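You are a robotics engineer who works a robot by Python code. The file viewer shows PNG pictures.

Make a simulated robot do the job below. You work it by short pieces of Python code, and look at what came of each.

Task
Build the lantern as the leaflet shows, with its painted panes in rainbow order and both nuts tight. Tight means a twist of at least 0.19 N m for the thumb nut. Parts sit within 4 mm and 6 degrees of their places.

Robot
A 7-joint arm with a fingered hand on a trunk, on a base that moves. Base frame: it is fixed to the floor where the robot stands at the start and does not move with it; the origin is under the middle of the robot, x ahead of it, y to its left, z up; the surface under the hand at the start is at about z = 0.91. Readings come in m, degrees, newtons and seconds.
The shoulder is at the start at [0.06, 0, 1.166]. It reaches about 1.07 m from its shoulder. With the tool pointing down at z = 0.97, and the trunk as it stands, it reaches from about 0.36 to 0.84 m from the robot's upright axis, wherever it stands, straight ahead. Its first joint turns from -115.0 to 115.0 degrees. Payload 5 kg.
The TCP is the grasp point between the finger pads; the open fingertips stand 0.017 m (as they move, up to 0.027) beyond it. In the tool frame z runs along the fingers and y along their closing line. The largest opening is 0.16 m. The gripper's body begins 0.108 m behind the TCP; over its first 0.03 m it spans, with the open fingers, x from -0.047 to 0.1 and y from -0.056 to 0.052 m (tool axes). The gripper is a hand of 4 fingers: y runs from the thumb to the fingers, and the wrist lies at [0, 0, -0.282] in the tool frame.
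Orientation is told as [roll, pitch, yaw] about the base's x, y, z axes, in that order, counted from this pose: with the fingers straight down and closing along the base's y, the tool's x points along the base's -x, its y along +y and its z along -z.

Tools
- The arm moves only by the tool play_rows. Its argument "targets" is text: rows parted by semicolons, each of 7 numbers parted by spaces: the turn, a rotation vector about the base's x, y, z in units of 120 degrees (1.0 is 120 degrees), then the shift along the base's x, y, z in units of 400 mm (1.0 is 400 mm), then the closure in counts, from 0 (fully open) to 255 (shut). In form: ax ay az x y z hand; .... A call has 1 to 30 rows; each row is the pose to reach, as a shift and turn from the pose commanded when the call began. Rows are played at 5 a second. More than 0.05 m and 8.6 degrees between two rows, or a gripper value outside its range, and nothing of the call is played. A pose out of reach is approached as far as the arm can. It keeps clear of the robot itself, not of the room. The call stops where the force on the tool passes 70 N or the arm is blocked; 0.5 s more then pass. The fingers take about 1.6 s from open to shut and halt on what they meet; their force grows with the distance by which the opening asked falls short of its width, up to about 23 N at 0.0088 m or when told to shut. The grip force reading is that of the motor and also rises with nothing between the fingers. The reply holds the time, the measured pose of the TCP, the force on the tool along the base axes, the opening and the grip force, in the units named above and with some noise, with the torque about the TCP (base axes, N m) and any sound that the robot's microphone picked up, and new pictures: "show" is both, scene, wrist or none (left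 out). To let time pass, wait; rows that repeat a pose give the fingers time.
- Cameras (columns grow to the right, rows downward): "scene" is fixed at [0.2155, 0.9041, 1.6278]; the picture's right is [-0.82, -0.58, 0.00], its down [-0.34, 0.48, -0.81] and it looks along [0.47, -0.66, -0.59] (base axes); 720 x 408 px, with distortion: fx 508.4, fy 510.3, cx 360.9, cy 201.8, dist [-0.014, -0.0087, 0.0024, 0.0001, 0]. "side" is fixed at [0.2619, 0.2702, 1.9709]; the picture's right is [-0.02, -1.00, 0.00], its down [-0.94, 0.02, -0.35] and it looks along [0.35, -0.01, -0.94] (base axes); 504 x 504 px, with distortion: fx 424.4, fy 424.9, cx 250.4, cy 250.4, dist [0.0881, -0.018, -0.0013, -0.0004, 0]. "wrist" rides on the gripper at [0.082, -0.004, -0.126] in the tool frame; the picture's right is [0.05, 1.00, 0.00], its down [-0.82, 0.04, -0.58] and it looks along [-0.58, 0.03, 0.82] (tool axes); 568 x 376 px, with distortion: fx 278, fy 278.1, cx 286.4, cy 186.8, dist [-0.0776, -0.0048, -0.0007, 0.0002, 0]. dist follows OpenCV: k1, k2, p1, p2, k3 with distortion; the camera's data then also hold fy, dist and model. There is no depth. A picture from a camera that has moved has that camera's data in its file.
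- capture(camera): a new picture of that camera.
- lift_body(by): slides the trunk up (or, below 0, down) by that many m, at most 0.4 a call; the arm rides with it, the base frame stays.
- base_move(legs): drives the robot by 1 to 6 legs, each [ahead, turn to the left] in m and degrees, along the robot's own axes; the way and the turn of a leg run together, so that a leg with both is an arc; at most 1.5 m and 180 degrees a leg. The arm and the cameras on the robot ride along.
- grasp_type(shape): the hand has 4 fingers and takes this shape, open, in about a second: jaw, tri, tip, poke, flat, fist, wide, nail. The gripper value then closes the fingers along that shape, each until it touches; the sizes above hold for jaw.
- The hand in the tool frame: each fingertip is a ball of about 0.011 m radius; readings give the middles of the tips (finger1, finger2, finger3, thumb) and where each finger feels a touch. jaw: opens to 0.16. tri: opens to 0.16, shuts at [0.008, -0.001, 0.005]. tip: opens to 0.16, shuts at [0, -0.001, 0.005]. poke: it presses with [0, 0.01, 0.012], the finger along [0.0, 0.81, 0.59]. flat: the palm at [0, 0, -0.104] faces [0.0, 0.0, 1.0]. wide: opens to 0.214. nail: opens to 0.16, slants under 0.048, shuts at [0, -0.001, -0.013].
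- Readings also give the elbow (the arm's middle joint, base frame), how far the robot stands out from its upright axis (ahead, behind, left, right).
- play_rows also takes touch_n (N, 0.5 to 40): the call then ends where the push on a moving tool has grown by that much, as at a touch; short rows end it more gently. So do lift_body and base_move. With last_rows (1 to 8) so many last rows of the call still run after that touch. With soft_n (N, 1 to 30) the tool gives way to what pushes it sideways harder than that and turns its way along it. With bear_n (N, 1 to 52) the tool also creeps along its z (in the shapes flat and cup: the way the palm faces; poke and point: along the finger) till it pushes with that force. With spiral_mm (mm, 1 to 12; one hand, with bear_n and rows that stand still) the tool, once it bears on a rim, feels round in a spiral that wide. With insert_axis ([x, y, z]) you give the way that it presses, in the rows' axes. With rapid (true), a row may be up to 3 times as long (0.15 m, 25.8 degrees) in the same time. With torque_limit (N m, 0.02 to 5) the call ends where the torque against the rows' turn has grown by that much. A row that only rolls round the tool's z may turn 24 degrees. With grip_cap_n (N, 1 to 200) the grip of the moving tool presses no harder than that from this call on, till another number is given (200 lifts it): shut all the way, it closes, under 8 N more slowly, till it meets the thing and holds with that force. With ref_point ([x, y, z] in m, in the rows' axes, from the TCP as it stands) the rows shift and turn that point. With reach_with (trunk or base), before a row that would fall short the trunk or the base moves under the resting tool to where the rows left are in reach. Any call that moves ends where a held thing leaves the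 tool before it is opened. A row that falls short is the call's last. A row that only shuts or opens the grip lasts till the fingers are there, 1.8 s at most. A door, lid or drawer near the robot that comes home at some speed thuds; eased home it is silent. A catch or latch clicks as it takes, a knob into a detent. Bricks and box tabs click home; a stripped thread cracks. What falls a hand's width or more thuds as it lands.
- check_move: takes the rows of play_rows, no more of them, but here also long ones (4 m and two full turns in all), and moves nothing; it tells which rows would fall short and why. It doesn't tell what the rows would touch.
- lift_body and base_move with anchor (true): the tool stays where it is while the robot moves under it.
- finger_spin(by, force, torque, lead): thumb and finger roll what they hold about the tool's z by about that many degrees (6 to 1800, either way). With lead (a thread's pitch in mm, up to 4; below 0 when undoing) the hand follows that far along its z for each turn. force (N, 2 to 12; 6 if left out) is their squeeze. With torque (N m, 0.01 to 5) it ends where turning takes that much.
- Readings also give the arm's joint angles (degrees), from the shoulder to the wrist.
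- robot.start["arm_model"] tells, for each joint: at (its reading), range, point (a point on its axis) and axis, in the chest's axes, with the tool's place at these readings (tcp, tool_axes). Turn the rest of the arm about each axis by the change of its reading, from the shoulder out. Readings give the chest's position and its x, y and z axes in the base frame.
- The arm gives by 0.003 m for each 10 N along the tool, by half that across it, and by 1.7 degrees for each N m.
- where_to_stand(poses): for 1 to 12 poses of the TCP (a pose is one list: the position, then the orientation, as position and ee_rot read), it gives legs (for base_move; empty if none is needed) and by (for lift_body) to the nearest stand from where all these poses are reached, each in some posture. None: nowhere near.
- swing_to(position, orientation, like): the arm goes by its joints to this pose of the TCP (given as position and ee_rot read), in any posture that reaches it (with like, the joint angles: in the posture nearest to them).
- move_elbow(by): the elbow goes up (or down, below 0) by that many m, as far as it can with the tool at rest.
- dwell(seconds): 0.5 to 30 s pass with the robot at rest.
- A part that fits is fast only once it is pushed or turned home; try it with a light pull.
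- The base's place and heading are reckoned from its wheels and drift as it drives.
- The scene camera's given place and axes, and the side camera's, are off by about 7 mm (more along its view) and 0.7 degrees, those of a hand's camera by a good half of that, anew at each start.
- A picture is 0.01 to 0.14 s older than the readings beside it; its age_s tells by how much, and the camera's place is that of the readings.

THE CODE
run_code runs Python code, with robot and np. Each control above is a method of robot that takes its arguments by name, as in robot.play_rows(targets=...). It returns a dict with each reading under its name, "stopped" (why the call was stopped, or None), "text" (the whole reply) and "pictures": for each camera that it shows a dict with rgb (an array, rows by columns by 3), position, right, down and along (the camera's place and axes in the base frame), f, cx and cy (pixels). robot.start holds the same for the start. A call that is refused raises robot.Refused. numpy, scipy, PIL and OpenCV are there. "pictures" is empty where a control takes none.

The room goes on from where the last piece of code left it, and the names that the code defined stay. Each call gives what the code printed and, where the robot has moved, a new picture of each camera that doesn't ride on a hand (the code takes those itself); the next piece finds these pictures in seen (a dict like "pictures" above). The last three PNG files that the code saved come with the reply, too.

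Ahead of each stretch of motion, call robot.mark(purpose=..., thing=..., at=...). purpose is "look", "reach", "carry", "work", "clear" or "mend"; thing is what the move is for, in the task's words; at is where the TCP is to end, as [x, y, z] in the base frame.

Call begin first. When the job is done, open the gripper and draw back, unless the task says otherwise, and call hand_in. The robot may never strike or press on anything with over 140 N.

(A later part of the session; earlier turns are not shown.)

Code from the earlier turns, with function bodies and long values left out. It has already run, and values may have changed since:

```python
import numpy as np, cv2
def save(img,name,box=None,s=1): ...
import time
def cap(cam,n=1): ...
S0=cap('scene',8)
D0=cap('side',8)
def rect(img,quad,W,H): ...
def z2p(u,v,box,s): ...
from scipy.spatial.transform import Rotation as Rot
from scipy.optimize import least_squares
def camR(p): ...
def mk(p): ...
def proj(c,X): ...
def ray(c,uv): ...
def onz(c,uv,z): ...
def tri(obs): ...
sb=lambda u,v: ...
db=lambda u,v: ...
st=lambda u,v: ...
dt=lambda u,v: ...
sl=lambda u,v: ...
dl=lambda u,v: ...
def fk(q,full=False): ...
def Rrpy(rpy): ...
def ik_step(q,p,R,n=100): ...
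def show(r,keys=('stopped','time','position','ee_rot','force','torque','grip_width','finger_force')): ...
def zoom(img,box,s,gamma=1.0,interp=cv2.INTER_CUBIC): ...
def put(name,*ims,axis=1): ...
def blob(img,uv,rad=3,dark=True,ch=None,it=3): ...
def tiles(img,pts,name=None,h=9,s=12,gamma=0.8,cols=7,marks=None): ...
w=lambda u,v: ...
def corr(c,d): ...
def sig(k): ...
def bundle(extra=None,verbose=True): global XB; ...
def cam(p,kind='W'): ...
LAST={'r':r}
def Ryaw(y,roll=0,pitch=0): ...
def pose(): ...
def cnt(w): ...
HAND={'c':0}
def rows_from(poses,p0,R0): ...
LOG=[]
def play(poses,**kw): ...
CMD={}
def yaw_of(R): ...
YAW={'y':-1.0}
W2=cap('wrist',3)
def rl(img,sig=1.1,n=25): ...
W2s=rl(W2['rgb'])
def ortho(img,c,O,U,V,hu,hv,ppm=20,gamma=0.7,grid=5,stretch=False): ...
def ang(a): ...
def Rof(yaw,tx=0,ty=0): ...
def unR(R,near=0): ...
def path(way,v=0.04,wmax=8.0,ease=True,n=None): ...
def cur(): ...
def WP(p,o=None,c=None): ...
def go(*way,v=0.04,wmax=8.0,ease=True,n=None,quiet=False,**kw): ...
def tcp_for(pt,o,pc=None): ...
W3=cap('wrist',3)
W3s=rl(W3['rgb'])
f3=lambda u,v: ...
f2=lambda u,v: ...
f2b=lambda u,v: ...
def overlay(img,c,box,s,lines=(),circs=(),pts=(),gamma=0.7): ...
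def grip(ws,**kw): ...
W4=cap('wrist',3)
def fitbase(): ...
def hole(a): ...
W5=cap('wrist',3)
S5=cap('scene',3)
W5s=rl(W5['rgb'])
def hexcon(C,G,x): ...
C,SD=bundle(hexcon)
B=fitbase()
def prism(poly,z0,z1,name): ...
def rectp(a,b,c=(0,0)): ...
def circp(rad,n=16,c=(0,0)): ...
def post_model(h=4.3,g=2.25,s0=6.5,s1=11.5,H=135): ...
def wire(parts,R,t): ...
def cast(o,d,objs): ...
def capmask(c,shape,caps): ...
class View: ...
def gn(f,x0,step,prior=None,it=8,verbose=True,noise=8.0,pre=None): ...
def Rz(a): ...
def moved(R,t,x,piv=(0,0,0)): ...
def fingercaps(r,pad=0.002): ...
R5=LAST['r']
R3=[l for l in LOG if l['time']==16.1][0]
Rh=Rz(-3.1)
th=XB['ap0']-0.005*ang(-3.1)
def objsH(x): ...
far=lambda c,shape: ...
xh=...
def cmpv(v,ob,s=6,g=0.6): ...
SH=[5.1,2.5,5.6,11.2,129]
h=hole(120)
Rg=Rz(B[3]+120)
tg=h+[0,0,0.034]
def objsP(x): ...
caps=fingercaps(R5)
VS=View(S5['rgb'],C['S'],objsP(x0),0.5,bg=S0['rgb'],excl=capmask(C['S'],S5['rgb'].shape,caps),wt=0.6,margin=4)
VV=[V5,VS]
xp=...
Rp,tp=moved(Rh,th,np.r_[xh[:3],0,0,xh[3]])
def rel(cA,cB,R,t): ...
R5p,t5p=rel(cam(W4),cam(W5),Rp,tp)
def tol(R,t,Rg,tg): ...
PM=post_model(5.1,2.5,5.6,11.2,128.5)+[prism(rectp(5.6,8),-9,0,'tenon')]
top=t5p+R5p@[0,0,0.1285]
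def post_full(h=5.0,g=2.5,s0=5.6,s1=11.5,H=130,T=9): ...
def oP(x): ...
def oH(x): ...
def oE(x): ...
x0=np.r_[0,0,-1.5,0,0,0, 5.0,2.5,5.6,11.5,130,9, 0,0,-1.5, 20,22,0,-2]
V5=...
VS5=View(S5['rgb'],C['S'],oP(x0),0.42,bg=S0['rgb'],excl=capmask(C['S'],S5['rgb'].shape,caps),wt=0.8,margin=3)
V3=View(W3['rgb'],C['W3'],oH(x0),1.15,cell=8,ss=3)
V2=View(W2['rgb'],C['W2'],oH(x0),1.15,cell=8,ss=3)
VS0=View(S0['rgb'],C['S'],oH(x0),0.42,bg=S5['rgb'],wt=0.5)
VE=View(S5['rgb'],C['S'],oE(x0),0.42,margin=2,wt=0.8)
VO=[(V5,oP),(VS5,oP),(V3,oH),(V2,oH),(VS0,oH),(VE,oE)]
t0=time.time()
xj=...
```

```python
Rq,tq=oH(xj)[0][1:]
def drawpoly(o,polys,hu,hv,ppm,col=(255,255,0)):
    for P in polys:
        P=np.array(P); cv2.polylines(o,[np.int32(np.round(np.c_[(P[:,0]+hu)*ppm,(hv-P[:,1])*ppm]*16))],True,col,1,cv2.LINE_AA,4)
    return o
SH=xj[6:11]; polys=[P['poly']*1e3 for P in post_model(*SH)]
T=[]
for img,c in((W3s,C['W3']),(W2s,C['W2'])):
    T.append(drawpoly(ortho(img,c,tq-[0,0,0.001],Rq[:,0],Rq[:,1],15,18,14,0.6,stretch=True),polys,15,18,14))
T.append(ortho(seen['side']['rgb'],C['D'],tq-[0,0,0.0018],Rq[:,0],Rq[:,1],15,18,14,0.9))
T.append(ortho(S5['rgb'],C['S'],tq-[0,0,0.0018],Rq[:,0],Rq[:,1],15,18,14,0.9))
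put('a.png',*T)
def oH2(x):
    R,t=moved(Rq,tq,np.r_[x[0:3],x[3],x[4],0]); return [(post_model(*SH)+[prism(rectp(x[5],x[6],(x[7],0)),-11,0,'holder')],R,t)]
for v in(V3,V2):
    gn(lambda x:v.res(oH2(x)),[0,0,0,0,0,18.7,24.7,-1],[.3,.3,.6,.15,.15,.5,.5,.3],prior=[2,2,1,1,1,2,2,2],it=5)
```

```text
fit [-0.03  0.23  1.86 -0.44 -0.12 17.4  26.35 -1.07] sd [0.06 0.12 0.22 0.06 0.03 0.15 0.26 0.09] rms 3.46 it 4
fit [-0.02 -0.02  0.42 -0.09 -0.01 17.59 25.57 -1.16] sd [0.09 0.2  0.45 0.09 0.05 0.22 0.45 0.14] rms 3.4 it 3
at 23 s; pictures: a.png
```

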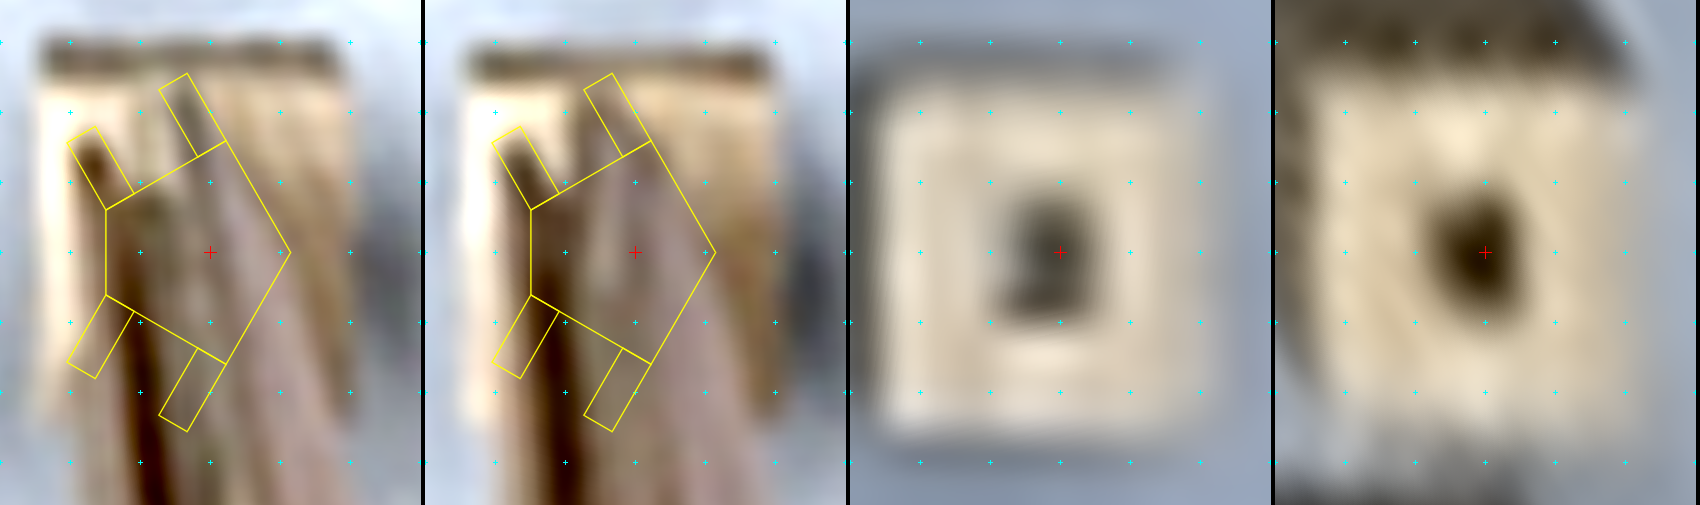

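```python
TEN=np.array([-0.001,0,0])
Rh5,th5=oP(xj)[0][1:]; th5=th5+Rg@[0,0.0003,0.0004]
HELD={}
def hold(R,t,pic): c=cam(pic); HELD['R']=c['R'].T@R; HELD['t']=c['R'].T@(t-c['t'])
def heldpose(pic=None):
    c=cam(pic or cap('wrist')); return c['R']@HELD['R'], c['R']@HELD['t']+c['t']
def aim(Rt,tt,rot=True,pic=None,ref=(0,0,0)):
    """waypoint that brings the held thing to Rt,tt (its point ref exactly)"""
    R,t=heldpose(pic); p,Rm=pose(); ref=np.array(ref,float)
    Q=Rt@R.T if rot else np.eye(3)
    pn=(tt+Rt@ref)+Q@(p-(t+R@ref))
    return np.r_[CMD['p']+pn-p,unR(Q@CMD['R'],YAW['y']),HAND['c']]
hold(Rh5,th5,W5)
goal=h-Rg@TEN
wp=aim(Rg,goal+[0,0,0.0145],rot=False); print(wp-cur())
r=go(wp,v=0.008)
W6=cap('wrist',3); S6=cap('scene',3); R6=r
print('pred',tol(*heldpose(W6),Rg,goal).round(2))
c6=cam(W6)
for a,rad in((240,7),(300,6.5),(0,5.5),(60,5.5)):
    uv=proj(c6,hole(a)); print(a,(blob(W6['rgb'],uv,rad)-uv).round(2))
PM=post_full(*xj[6:12]); PM[-1]=prism(rectp(5.6,8,(-1,0)),-11,0,'tenon')
def oQ(x): return [(PM,*moved(Rb,tb,x))]
Rb,tb=heldpose(W6)
V6=View(W6['rgb'],c6,oQ(np.zeros(6)),1.15,excl=capmask(c6,W6['rgb'].shape,fingercaps(r,0.0)),margin=5,cell=8,ss=3)
VS6=View(S6['rgb'],C['S'],oQ(np.zeros(6)),0.42,bg=S0['rgb'],excl=capmask(C['S'],S5['rgb'].shape,fingercaps(r)),wt=0.8,margin=3)
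xq,_=gn(lambda x:np.concatenate([v.res(oQ(x)) for v in(V6,VS6)]),np.zeros(6),[.3,.3,.5,.15,.15,1],prior=[3,3,3,1,1,1],it=6,pre=lambda x:[v.reweight(oQ(x),10) for v in(V6,VS6)])
print('fit',tol(*oQ(xq)[0][1:],Rg,goal).round(2))
put('a.png',*cmpv(V6,oQ(xq),5),*cmpv(VS6,oQ(xq),7))
```

```text
[ 0.0016  0.0019 -0.02    0.      0.      0.      0.    ]
{'stopped': None, 'time': 24.4, 'position': [0.7261, 0.5936, 1.0646], 'ee_rot': [3.9, 0.0, -72.3], 'force': [-0.1, -0.1, -1.6], 'torque': [0.01, 0.03, 0.01], 'grip_width': 0.0162, 'finger_force': 16.2}
pred [-1.19  1.67 15.8   0.32 -0.02  0.34]
240 [-2.1  -0.24]
300 [-2.03  0.09]
0 [-1.66  0.36]
60 [-2.13 -1.07]
fit [ 0.06  1.03  1.05  0.05 -0.06  0.1 ] sd [0.05 0.06 0.05 0.03 0.02 0.07] rms 3.39 it 4
fit [-1.13  2.7  16.85  0.37 -0.08  0.45]
at 24 s; pictures: scene, side, a.png
```

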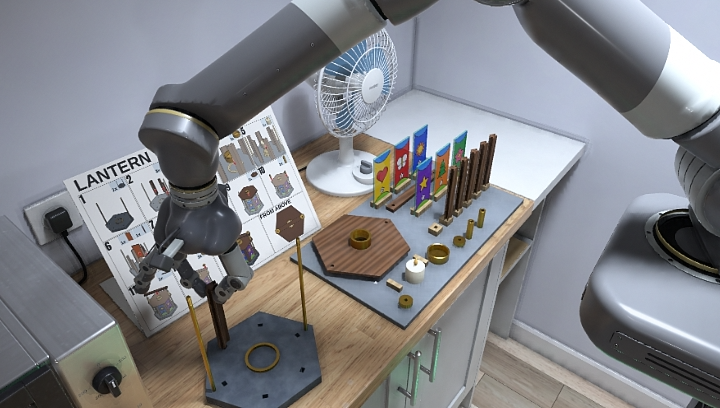

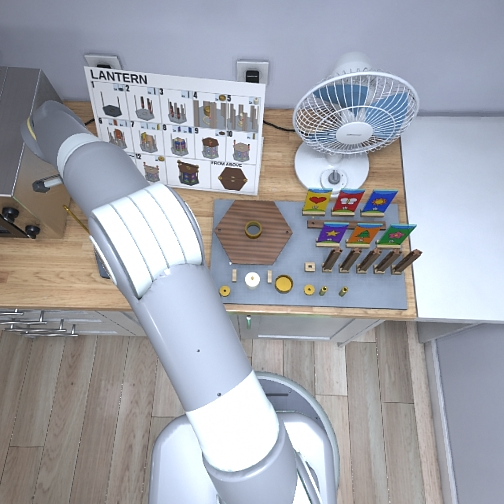

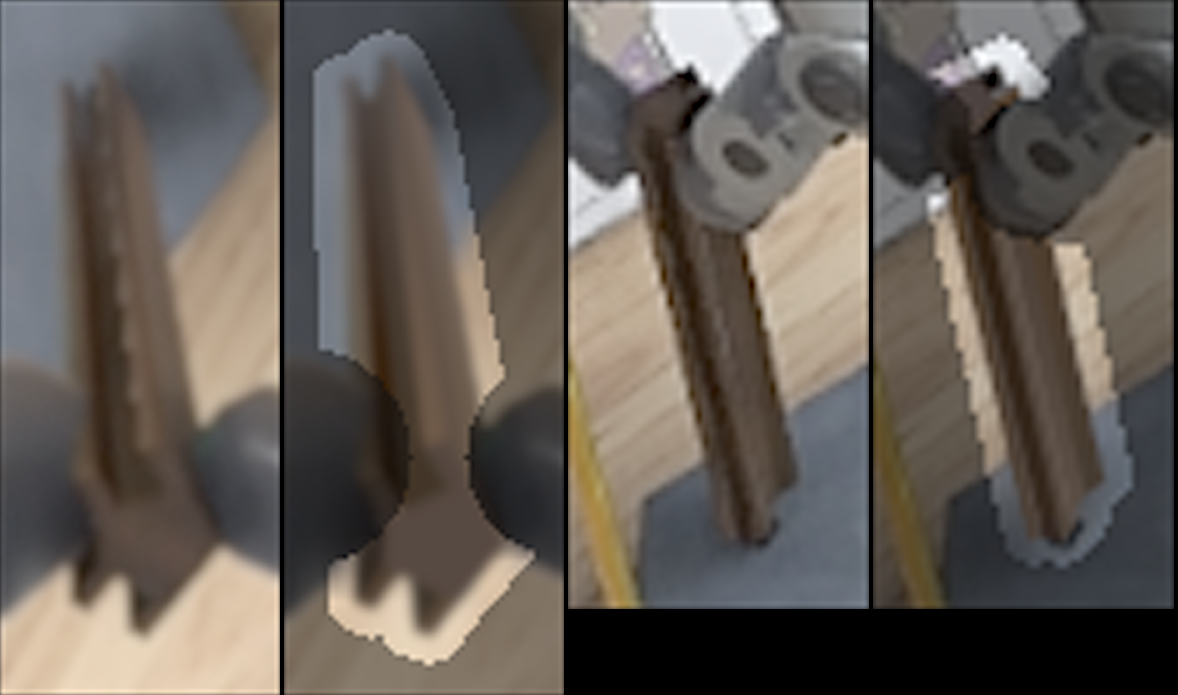

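```python
def camtool(pic,r):
    p,R=np.array(r['position']),Rrpy(r['ee_rot']); return (R.T@(np.array(pic['position'])-p)*1e3).round(1), np.degrees(Rot.from_matrix(R.T@camR(pic)).as_rotvec()).round(2)
R4=[l for l in LOG if l['time']==18.2][0]; R2=[l for l in LOG if l['time']==14.6][0]
for n,pic,rr in(('W2',W2,R2),('W3',W3,R3),('W4',W4,R4),('W5',W5,R5),('W6',W6,R6)):
    print(n,rr['position'],rr['joint angles'],camtool(pic,rr), (lambda c:(cam(pic)['R'].T@(c['t']-cam(pic)['t'])*1e3).round(2))(C[n]) if n in C else '')
for i in range(3):
    p=cap('wrist'); c=cam(p); print(p['position'],p['age_s'],[(blob(p['rgb'],proj(c,hole(a)),rad)-proj(c,hole(a))).round(2) for a,rad in((240,7),(300,6.5),(0,5.5))])
c=cam(W5); print('W5',[(blob(W5['rgb'],proj(c,hole(a)),rad)-proj(c,hole(a))).round(2) for a,rad in((240,7),(300,6.5),(0,5.5))])
for a in(240,300,0,60): print(a, (blob(S6['rgb'],proj(C['S'],hole(a)),4.5)-proj(C['S'],hole(a))).round(2))
```

```text
W2 [0.586, 0.1092, 1.1155] [19.8, 20.0, 3.7, 118.2, -14.5, 48.7, -25.7] (array([  81.7,   -4.7, -126.7]), array([-27.97, -26.86,  84.2 ])) [0.23 0.06 0.01]
W3 [0.5902, 0.1069, 1.0577] [20.7, 25.2, 4.1, 121.8, -10.1, 34.1, -22.7] (array([  81.8,   -4.2, -126.6]), array([-28.24, -26.73,  84.12])) [-0.23 -0.09  0.07]
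W4 [0.5906, 0.1071, 1.058] [20.7, 25.2, 4.1, 121.8, -10.1, 34.2, -22.7] (array([  81.8,   -4.1, -126.5]), array([-28.18, -26.79,  84.06])) 
W5 [0.7257, 0.5893, 1.0859] [-23.2, 46.8, 13.9, 78.1, -30.6, 62.0, 5.2] (array([  82.1,   -4.1, -126. ]), array([-28.08, -26.67,  84.06])) [-0.03  0.04 -0.1 ]
W6 [0.7261, 0.5936, 1.0646] [-23.6, 48.7, 13.6, 77.7, -30.4, 60.1, 6.2] (array([  81.4,   -4.6, -128.5]), array([-28.05, -26.85,  83.96])) 
[0.6887 0.6671 1.1925] 0.025 [array([-2.1 , -0.24]), array([-2.03,  0.09]), array([-1.65,  0.35])]
[0.6887 0.6671 1.1925] 0.025 [array([-2.1 , -0.24]), array([-2.04,  0.08]), array([-1.68,  0.36])]
[0.6887 0.6671 1.1925] 0.025 [array([-2.1 , -0.25]), array([-2.04,  0.09]), array([-1.65,  0.37])]
W5 [array([0.21, 0.09]), array([0.14, 0.13]), array([0.06, 0.05])]
240 [-0.05  0.13]
300 [0.08 0.06]
0 [-0.05 -0.11]
60 [-0.08 -0.09]
at 24 s; pictures: none, as the robot has not moved
```

```python
xs,_=gn(lambda x:VS6.res(oQ(x)),np.zeros(6),[.3,.3,.5,.15,.15,1],prior=[3,3,1,.3,.3,1],it=6); print('scene only',tol(*oQ(xs)[0][1:],Rg,goal).round(2))
r=robot.dwell(seconds=0.5); LAST['r']=r; show(r); print(r['joint angles'],r['chest position'],R6['chest position'],R5['chest position'],R6['chest axes'],r['chest axes'])
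W7=cap('wrist',2); c=cam(W7); print(W7['position'],camtool(W7,r),[(blob(W7['rgb'],proj(c,hole(a)),rad)-proj(c,hole(a))).round(2) for a,rad in((240,7),(300,6.5),(0,5.5))])
print('pred',tol(*heldpose(W7),Rg,goal).round(2))
```

```text
fit [ 0.68  0.2  -0.4   0.1   0.02 -0.46] sd [0.09 0.11 0.16 0.05 0.05 0.15] rms 3.44 it 3
scene only [-0.5   1.88 15.39  0.42  0.01 -0.12]
{'stopped': None, 'time': 24.9, 'position': [0.7261, 0.5935, 1.0648], 'ee_rot': [3.9, 0.0, -72.3], 'force': [0.2, -0.6, -0.1], 'torque': [0.01, 0.02, 0.01], 'grip_width': 0.0162, 'finger_force': 16.5}
[-23.6, 48.7, 13.6, 77.8, -30.4, 60.1, 6.2] [0.0869, 0.2492, 1.3146] [0.0869, 0.2492, 1.3146] [0.0869, 0.2492, 1.3146] [[0.9998, -0.0186, -0.0001], [0.0186, 0.9998, -0.0002], [0.0002, 0.0002, 1.0]] [[0.9998, -0.0186, -0.0001], [0.0186, 0.9998, -0.0002], [0.0001, 0.0002, 1.0]]
[0.6886 0.667  1.1927] (array([  81.4,   -4.6, -128.5]), array([-28.07, -26.81,  83.97])) [array([-2.2 , -0.25]), array([-2.12,  0.13]), array([-1.74,  0.38])]
pred [-1.14  1.65 15.99  0.33 -0.06  0.34]
at 25 s; pictures: scene, side
```

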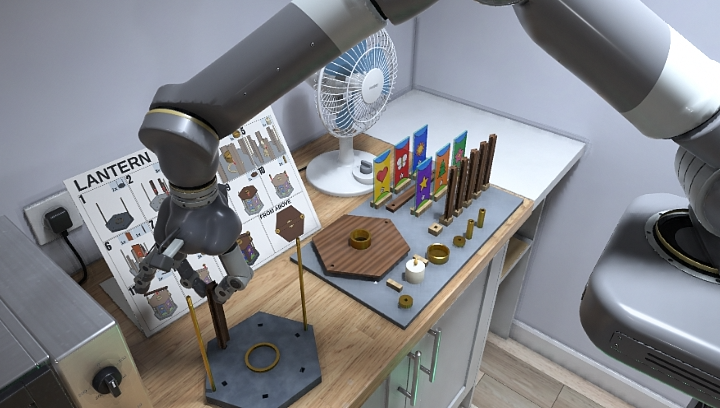

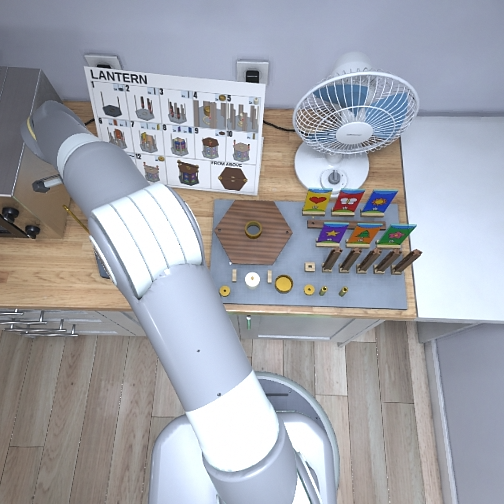

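```python
from scipy.ndimage import map_coordinates
def samp(img,uv): return np.stack([map_coordinates(img[...,k],[uv[...,1],uv[...,0]],order=3,mode='nearest') for k in range(3)],-1)
def edgefind(img,c,X,Tn,rng=3.0,minc=5,mode='edge'):
    """X model points, Tn 3D outward normals. gives found uv, image normal, strength"""
    uv=proj(c,X); tz=np.cross(Tn,[0,0,1.]); tg_=proj(c,X+tz*1e-3)-uv; tg_/=np.linalg.norm(tg_,axis=1,keepdims=True); n=np.c_[tg_[:,1],-tg_[:,0]]
    n*=np.sign((n*(proj(c,X+Tn*1e-3)-uv)).sum(1))[:,None]
    s=np.arange(-rng,rng+0.01,0.1)
    P=np.mean([samp(img,uv[:,None]+n[:,None]*s[None,:,None]+tg_[:,None]*a) for a in(-1.5,-.5,.5,1.5)],0)
    G=np.gradient(P,0.1,axis=1); g=cv2.GaussianBlur(np.float32(np.linalg.norm(G,axis=2)),(9,1),2.5) if mode=='edge' else None
    i=g.argmax(1); ok=(i>2)&(i<len(s)-3)&(g.max(1)>minc)&(uv[:,0]>5)&(uv[:,1]>5)&(uv[:,0]<img.shape[1]-6)&(uv[:,1]<img.shape[0]-6)
    return uv+n*s[i][:,None],n,ok
HEX={'R':0.104,'ro':0.029,'ri':0.024,'rz':0.004}
def hexpts(c,R=None):
    X=[];N=[]
    for a in range(0,360,60):
        n=ang(B[3]+a+30); A=B[:3]+(R or HEX['R'])*ang(B[3]+a); A2=B[:3]+(R or HEX['R'])*ang(B[3]+a+60)
        if (c['t']-A)@n>-0.002: continue
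        for f in np.linspace(0.06,0.94,14): X.append(A+(A2-A)*f); N.append(n)
    return np.array(X),np.array(N)
c=C['W5']; X,N=hexpts(c); uv,n,ok=edgefind(W5['rgb'],c,X,N,4)
P=onz(c,uv,B[2]); ap_=((P-B[:3])*N).sum(1)*1e3
print(np.where(ok,ap_,np.nan).reshape(-1,14).round(1))
put('a.png',ortho(W5s,c,B[:3]+[0,0,0.004],ang(B[3]),ang(B[3]+90),35,35,8,1.0),ortho(S0['rgb'],C['S'],B[:3]+[0,0,0.004],ang(B[3]),ang(B[3]+90),35,35,8,1.0),ortho(D0['rgb'],C['D'],B[:3]+[0,0,0.004],ang(B[3]),ang(B[3]+90),35,35,8,1.0))
```

```text
[[89.8 89.9 89.9 90.1 90.1 88.2  nan 92.3 89.  88.7 90.9  nan  nan 90.8]
 [ nan  nan 91.4 87.8 86.9  nan 88.2  nan 90.6 90.2 90.2 93.7 91.3 90.4]
 [ nan  nan  nan  nan  nan  nan  nan  nan  nan  nan  nan  nan  nan  nan]
 [ nan  nan 89.6 89.8 89.6 89.6 89.7 89.8 89.7 89.7 89.7 89.8 89.9 90.1]
 [89.9 89.9 90.1 90.1 89.9 90.1 90.2 89.9 90.1 90.3 90.5 89.9 89.9 89.8]]
at 25 s; pictures: a.png
```

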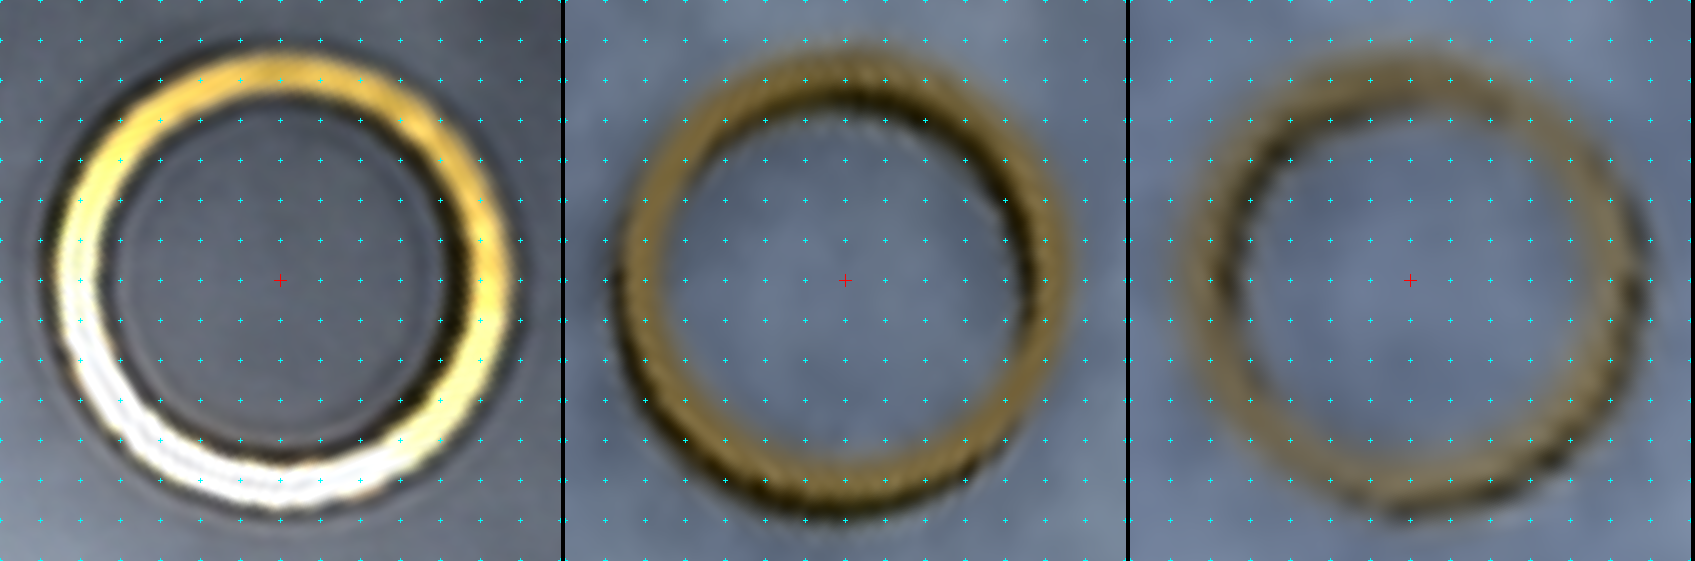

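```python
HEX.update(R=0.09/np.cos(np.pi/6),rm=0.0258,rz=0.0033)
FREE=[0,60,120,180,240,300]; STAND=[]   # free holes; things standing on the base as (parts,R,t)
def objmask(c,shape,objs,dil=3):
    m=np.zeros(shape[:2],np.uint8)
    for parts,R,t in objs:
        for P in parts:
            V=np.concatenate(wire([P],R,t)); Y=(V-c['t'])@c['R']
            ok=(Y[:,2]>0.01)&(np.hypot(Y[:,0],Y[:,1])<1.9*Y[:,2])
            if not ok.all():
                V=np.concatenate([np.linspace(np.r_[v,P['z'][0]],np.r_[v,P['z'][1]],20) for v in P['poly']])@R.T+t; Y=(V-c['t'])@c['R']; V=V[(Y[:,2]>0.01)&(np.hypot(Y[:,0],Y[:,1])<1.9*Y[:,2])]
            if len(V)>2: cv2.fillConvexPoly(m,cv2.convexHull(np.int32(np.round(proj(c,V)))),1)
    return cv2.dilate(m,np.ones((2*dil+1,2*dil+1),np.uint8))>0
RODR=0.0887
def rods(): return [([prism(circp(3,10),0,206,'rod')],np.eye(3),B[:3]+RODR*ang(B[3]+a)) for a in(0,180)]
def handcaps(r,pad=0.003):
    p,R=np.array(r['position']),Rrpy(r['ee_rot']); T=np.array(r['fingertips']); caps=fingercaps(r,pad)
    caps+=[(p+R@(T[3]+[0,-0.04,-0.04]),p+R@[0,-0.04,-0.11],0.02),(p+R@(T[1]+[0,0.04,-0.04]),p+R@[0,0.03,-0.11],0.017)]
    for i in(0,2): caps+=[(p+R@T[i],p+R@(T[i]*[1,0.85,0]+[0,0,-0.05]),0.015),(p+R@(T[i]*[1,0.85,0]+[0,0,-0.05]),p+R@[T[i][0],0.03,-0.11],0.016)]
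    return caps
def locate(pic,r=None,held=None,ring=True,verbose=True,draw=None,kind='W'):
    img=np.float32(pic['rgb']); c0=cam(pic,kind); d=np.zeros(6); r=r or LAST['r']
    for it,rng in enumerate((4.5,2.5,2)):
        c=corr(c0,d); ob=rods()+STAND
        if held is not None: ob=ob+[(held,c['R']@HELD['R'],c['R']@HELD['t']+c['t'])]
        m=objmask(c,img.shape,ob,3)|capmask(c0,img.shape,handcaps(r))
        vis=lambda uv,e=6:(uv[:,0]>e)&(uv[:,1]>e)&(uv[:,0]<img.shape[1]-e-1)&(uv[:,1]<img.shape[0]-e-1)&~m[np.clip(uv[:,1],0,img.shape[0]-1).astype(int),np.clip(uv[:,0],0,img.shape[1]-1).astype(int)]
        X,N=hexpts(c); uv,n,ok=edgefind(img,c,X,N,rng); ok&=vis(uv); X,uv,n=X[ok],uv[ok],n[ok]; sg=np.full(len(X),0.5)
        if ring:
            A=np.array([ang(a) for a in range(0,360,15)]); Xr=B[:3]+[0,0,HEX['rz']]+HEX['rm']*A; u0=proj(c,Xr); nr=proj(c,Xr+A*1e-3)-u0; sc=np.linalg.norm(nr,axis=1); s=np.arange(-7,7.01,0.25)
            Pp=samp(img,u0[:,None]+nr[:,None]*s[None,:,None]); y=Pp[...,0]-0.6*Pp[...,2]; y=y-np.maximum(y[:,:3].mean(1),y[:,-3:].mean(1))[:,None]; pk=y.max(1); y=np.clip(y-0.45*pk[:,None],0,None)
            ur=u0+nr*((y*s).sum(1)/(y.sum(1)+1e-9))[:,None]; tgt=proj(c,Xr+np.cross(A,[0,0,1.])*1e-3)-u0; nn=np.c_[tgt[:,1],-tgt[:,0]]; nn/=np.linalg.norm(nn,axis=1,keepdims=True)
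            ok=vis(ur)&(pk>15); X=np.r_[X,Xr[ok]]; uv=np.r_[uv,ur[ok]]; n=np.r_[n,nn[ok]]; sg=np.r_[sg,np.full(ok.sum(),0.7)]
        nh=[]
        for a in FREE:
            u=proj(c,hole(a)); rad=0.0065*c['f']/((hole(a)-c['t'])@c['R'][:,2])
            if vis(u+np.array([[0,0],[3,0],[-3,0],[0,3],[0,-3]]),10).all():
                u=blob(img,u,rad); X=np.r_[X,[hole(a)]*2]; uv=np.r_[uv,[u,u]]; n=np.r_[n,np.eye(2)]; sg=np.r_[sg,.15,.15]; nh.append(a)
        f=lambda d:np.r_[((proj(corr(c0,d),X)-uv)*n).sum(1)/sg,d/np.r_[[.002]*3,[np.radians(.3)]*3]]
        s_=least_squares(f,d,loss='cauchy',f_scale=1.0 if it else 4,x_scale=1e-3); d=s_.x
    c=corr(c0,d); e=s_.fun[:-6]*sg
    if verbose: print('locate: n',len(X),'holes',nh,'med err %.2f'%np.median(np.abs(e)),'d',(d[:3]*1e3).round(1),np.degrees(d[3:]).round(2))
    if draw:
        o=zoom(img,(0,0,img.shape[1],img.shape[0]),2,0.7).copy(); o[cv2.resize(np.uint8(m),None,fx=2,fy=2)>0]//=2
        for u,ee in zip(uv,e): cv2.circle(o,tuple(int(v) for v in u*2+0.5),2,(0,255,0) if abs(ee)<0.6 else (255,0,0),-1)
        put(draw,o)
    return c
def heldat(c): return c['R']@HELD['R'], c['R']@HELD['t']+c['t']
c5=locate(W5,R5,PM); c7=locate(W7,r,PM,draw='a.png')
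print(c7['t']-c5['t'], np.degrees(Rot.from_matrix(c7['R']@c5['R'].T).as_rotvec()))
S7=cap('scene',3)
def fitheld(model,pairs,prior=[3,3,3,1,1,1],it=6,name=None,scale=5):
    """pairs: (pic,cam,reading,kind,bg). First is the wrist; joint fit of the in-hand pose"""
    H0=(HELD['R'],HELD['t']); VO=[]
    for pic,c,rr,cw,bg in pairs:
        o=lambda x,cw=cw:[(model,*moved(cw['R']@H0[0],cw['R']@H0[1]+cw['t'],x))]
        ex=capmask(c,pic['rgb'].shape,handcaps(rr,0.0 if bg is None else 0.002))
        v=View(pic['rgb'],c,o(np.zeros(6)),1.15,excl=ex,margin=5,cell=8,ss=3) if bg is None else View(pic['rgb'],c,o(np.zeros(6)),0.42,bg=bg,excl=ex,wt=0.8,margin=3)
        VO.append((v,o))
    x,_=gn(lambda x:np.concatenate([v.res(o(x)) for v,o in VO]),np.zeros(6),[.3,.3,.5,.15,.15,1],prior=prior,it=it,pre=lambda x:[v.reweight(o(x),10) for v,o in VO])
    if name: put(name,*[i for v,o in VO for i in cmpv(v,o(x),scale)])
    HELD['R'],HELD['t']=moved(*H0,x); return x
fitheld(PM,[(W7,c7,r,c7,None),(S7,C['S'],r,c7,S0['rgb']),(W5,c5,R5,c5,None),(S5,C['S'],R5,c5,S0['rgb'])])
print('now',tol(*heldat(c7),Rg,goal).round(2),'before',tol(*heldat(c5),Rg,goal).round(2))
```

```text
locate: n 61 holes [0, 60, 240, 300] med err 0.11 d [ 0.2 -0.1 -0.1] [ 0.03 -0.03 -0.09]
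locate: n 58 holes [0, 240, 300] med err 0.11 d [ 1.9 -1.1  1.3] [-0.05 -0.06 -0.17]
[ 0.0013  0.0036 -0.0201] [-0.0715 -0.0419  0.0749]
fit [ 0.24 -0.8  -1.2   0.1  -0.06  0.08] sd [0.03 0.04 0.04 0.02 0.01 0.05] rms 3.19 it 4
now [ 0.6   0.89 13.27  0.37  0.03  0.52] before [-1.91 -1.84 33.23  0.45  0.05  0.44]
at 25 s; pictures: a.png
```

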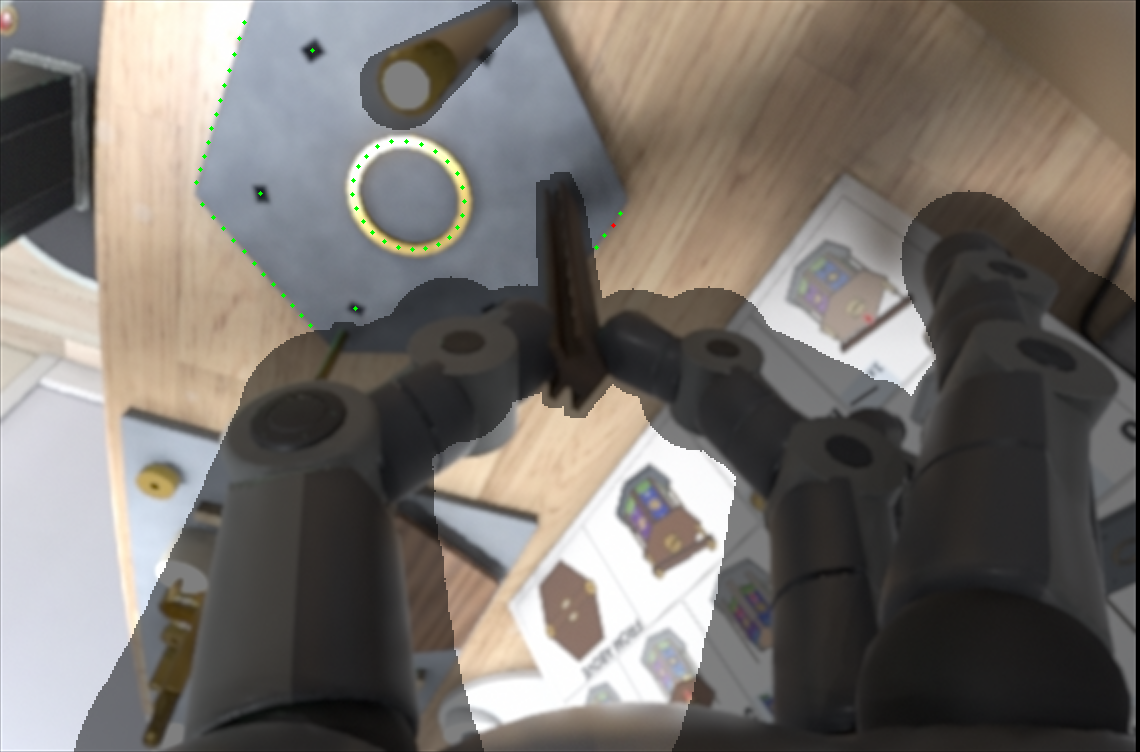

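```python
def shift(d,rot=None):
    s=cur(); s[:3]+=d
    if rot is not None: s[3:6]+=rot
    return s
def look(model,Rg,goal,ring=True,draw=None,n=2):
    global CW,WPIC
    WPIC=cap('wrist',n); CW=locate(WPIC,LAST['r'],model,ring=ring,draw=draw); e=tol(*heldat(CW),Rg,goal); print('offset',e.round(2)); return e
r=go(shift(Rg@[-0.0006,-0.0009,-0.0005]),n=2,ease=False)
e=look(PM,Rg,goal)
```

```text
{'stopped': None, 'time': 25.6, 'position': [0.725, 0.5918, 1.0641], 'ee_rot': [3.9, 0.0, -72.3], 'force': [-0.8, -0.6, 0.1], 'torque': [-0.01, -0.01, 0.02], 'grip_width': 0.0162, 'finger_force': 16.2}
locate: n 58 holes [0, 240, 300] med err 0.09 d [ 0.7 -1.2 -0.7] [-0.01 -0.03 -0.2 ]
offset [-1.   -0.48 12.72  0.36 -0.06  0.53]
at 26 s; pictures: scene, side
```

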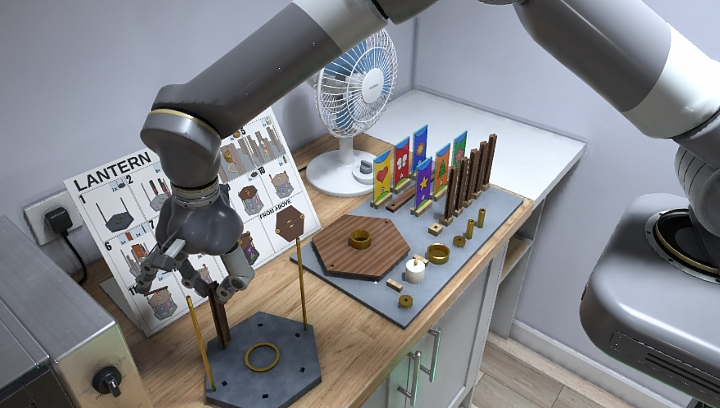

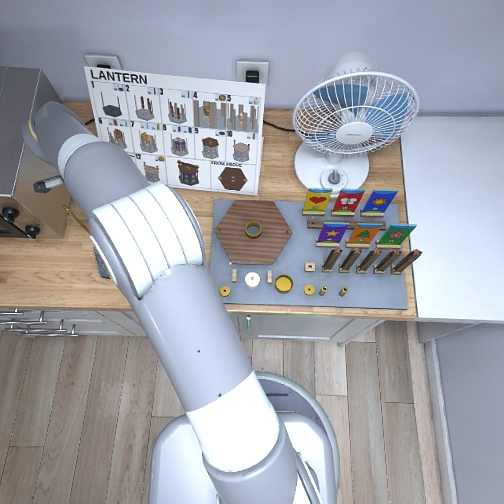

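```python
robot.mark(purpose='work',thing='first post',at=[h[0],h[1],1.051])
d=Rg@[0.0006,0.0003,0]
r=go(shift(d+[0,0,-0.0005]),shift(d+[0,0,-0.015]),v=0.0015,ease=False,touch_n=3)
print(r['text'])
e=look(PM,Rg,goal)
```

```text
{'stopped': "stopped in row 11: the force on the tool changed by as much as was asked; the commanded pose now lies on the row's line, as far along as the tool got", 'time': 28.6, 'position': [0.7257, 0.592, 1.0516], 'ee_rot': [3.9, 0.0, -72.3], 'force': [-0.2, 0.5, 2.1], 'torque': [-0.01, -0.02, 0.04], 'grip_width': 0.0162, 'finger_force': 15.7}
time: 28.6
position: [0.7257, 0.592, 1.0516]
ee_rot: [3.9, 0.0, -72.3]
force: [-0.2, 0.5, 2.1]
torque: [-0.01, -0.02, 0.04]
grip_width: 0.0162
finger_force: 15.7
shape: tip
fingertips: [[0.0307, 0.1, 0.0038], [0.0002, 0.013, 0.0043], [-0.0304, 0.0951, 0.0041], [-0.0003, -0.0174, 0.0027]]
touch: [-, [0.0004, 0.0059, 0.0037], -, [-0.0001, -0.0083, 0.0033]]
joint angles: [-23.7, 49.7, 13.4, 78.2, -30.2, 58.3, 7.0]
elbow: [0.4377, 0.3803, 1.5338]
joints allow a turn about the tool's z of: [240.0, -190.0]
trunk travel left (down, up): [-0.923, 0.067]
robot x, y, heading: [0.0871, 0.25, -1.3]
stands out: [0.748, 0.302, 0.455, 0.345]
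chest position: [0.0868, 0.249, 1.3146]
chest axes: [[0.9998, -0.0186, 0.0], [0.0186, 0.9998, -0.0001], [0.0, 0.0001, 1.0]]
stopped in row 11: the force on the tool changed by as much as was asked; the commanded pose now lies on the row's line, as far along as the tool got
locate: n 55 holes [0, 240, 300] med err 0.10 d [ 0.9 -0.1 -0.9] [-0.08 -0.06 -0.21]
offset [-0.67  0.27 -0.71  0.4   0.03  0.47]
at 29 s; pictures: scene, side
```

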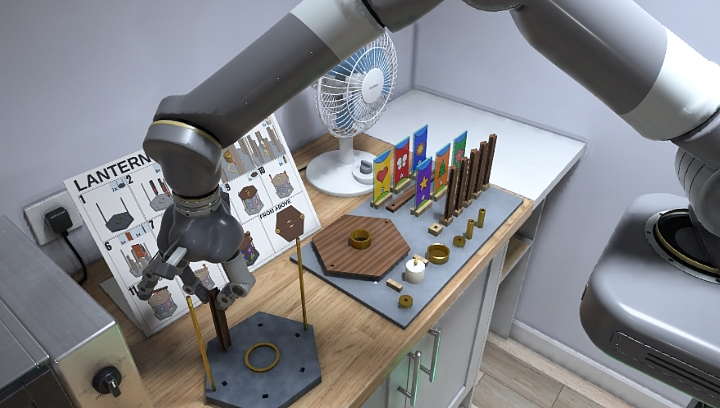

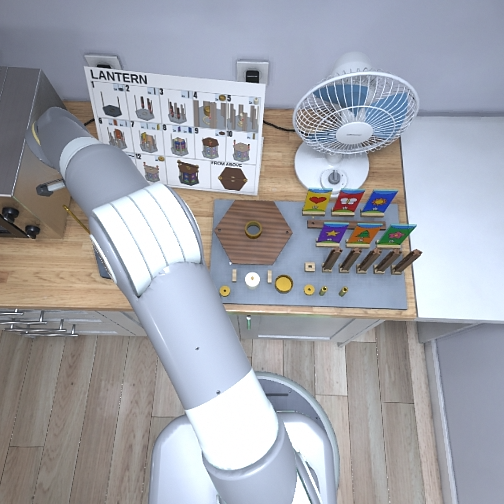

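```python
S8=cap('scene',2)
put('a.png',zoom(rl(WPIC['rgb']),(255,70,315,130),10,0.55),zoom(S8['rgb'],(205,325,245,360),14,0.6),overlay(S8['rgb'],C['S'],(205,325,245,360),14,wire(PM[:5],Rg,goal),gamma=0.6))
H0=dict(HELD)
fitheld(PM[:5],[(WPIC,CW,r,CW,None),(S8,C['S'],r,CW,S0['rgb'])]); print(tol(*heldat(CW),Rg,goal).round(2))
```

```text
fit [ 0.7  -0.3   0.5  -0.32 -0.35  0.18] sd [0.05 0.07 0.06 0.03 0.02 0.08] rms 3.07 it 5
[ 0.03 -0.03 -0.21  0.08 -0.32  0.65]
at 29 s; pictures: a.png
```

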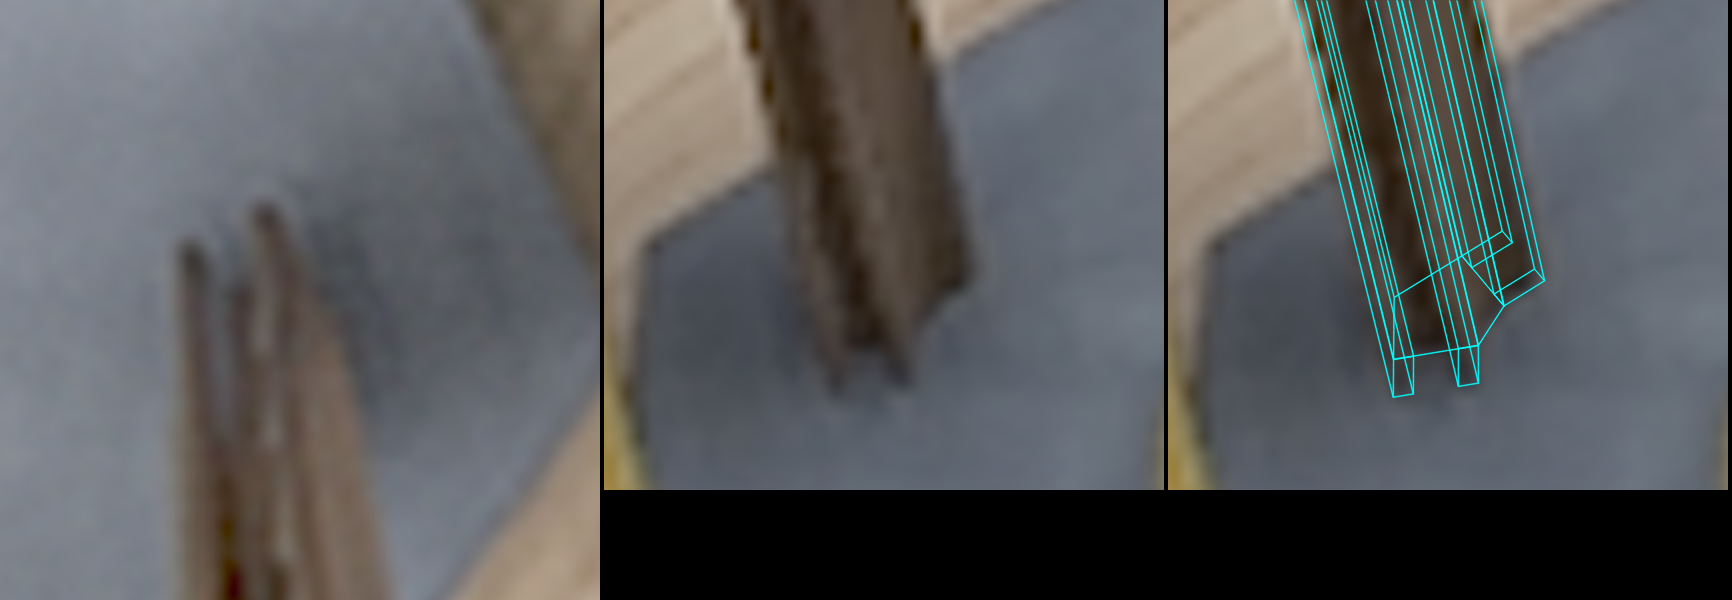

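```python
def toolcam(pic,r):
    c=cam(pic); p,R=np.array(r['position']),Rrpy(r['ee_rot']); c=dict(c); c['t']=R.T@(c['t']-p); c['R']=R.T@c['R']; return c
CT=toolcam(W4,R4)
def onx(uv,x): d=ray(CT,uv); return (CT['t']+d*(x-CT['t'][0])/d[0])*1e3
for nm,J in {'open':[(1160,468,.012),(1190,598,.013),(284,418,.013),(282,543,.016),(1378,374,.042),(1378,466,.043)],
  '45':[(976,441,.012),(1127,579,.013),(503,425,.013),(301,539,.016)],
  'shut16':[(905,434,.012),(1062,563,.013),(577,428,.013),(372,519,.016),(1260,336,.042),(1308,444,.043)]}.items():
    print(nm,[onx(w(u,v),x).round(0) for u,v,x in J])
s5=lambda u,v:np.array(z2p(u-704,v,(180,220),8)); p5_,R5_=np.array(R5['position']),Rrpy(R5['ee_rot'])
for a,b in(((905,434),(745,425)),((577,428),(1043,505)),((372,519),(1150,423))):
    X,e=tri([(c5,w(*a)),(C['S'],s5(*b))]); print((R5_.T@(X-p5_)*1e3).round(1),e.round(1))
# fan
X,e=tri([(C['S'],np.array([372.6,86.])),(C['D'],np.array([354.5,132.])),(C['W1'],w(708,722))]); print('hub',X,e); HUB=X
put('a.png',zoom(S0['rgb'],(295,10,410,200),5,1),zoom(D0['rgb'],(285,45,430,200),6,1))
print(tri([(C['S'],np.array([51.,361])),(C['D'],np.array([13.,196]))]), onz(C['D'],np.array([[62,238.],[80,130]]),0.915))
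for k in ['lfTL','lfTR','lfBL','lfBR','chim','cup','candle','roofhL','roofhR','barhL','barhR','nutA','nutB','spA','spB']: print(k,XB[k])
```

```text
open [array([ 12.,  82., -22.]), array([ 13.,  67., -58.]), array([ 13., -85., -20.]), array([ 16., -65., -58.]), array([ 42., 100., -38.]), array([ 43.,  74., -66.])]
45 [array([ 12.,  47., -16.]), array([ 13.,  59., -55.]), array([ 13., -44., -20.]), array([ 16., -63., -57.])]
shut16 [array([ 12.,  33., -15.]), array([ 13.,  49., -51.]), array([ 13., -30., -20.]), array([ 16., -54., -51.]), array([ 42.,  85., -27.]), array([ 43.,  67., -62.])]
[ 9.7 34.7 -8.9] [-0.1  0.2 -0.4  0.4]
[ 11.7 -30.3 -15.5] [ 0.  -0.   0.1 -0.1]
[ 14.1 -56.2 -47.8] [-0.   0.  -0.   0.1]
hub [0.8177 0.0254 1.1755] [-0.4304 -0.8036 -0.7343  0.5294 -0.5081 -0.2084]
(array([0.7579, 0.8054, 1.0903]), array([  6.7098,   4.6893,  -5.6445, -12.9513])) [[0.6919 0.7501 0.915 ]
 [1.0251 0.7359 0.915 ]]
lfTL [1.0098 0.6293 1.1739]
lfTR [0.9543 0.2147 1.1749]
lfBL [0.8613 0.6492 0.9147]
lfBR [0.8064 0.2331 0.9168]
chim [0.6898 0.2485 0.9592]
cup [0.5467 0.1754 0.9383]
candle [0.5548 0.2552 0.9528]
roofhL [0.6954 0.3371 0.9392]
roofhR [0.6848 0.1592 0.9392]
barhL [0.7111 0.0883 0.9313]
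barhR [ 0.7004 -0.0903  0.9298]
nutA [0.5325 0.325  0.9342]
nutB [0.5295 0.1125 0.9342]
spA [0.5223 0.0803 0.9662]
spB [0.5196 0.0306 0.9662]
at 29 s; pictures: a.png
```

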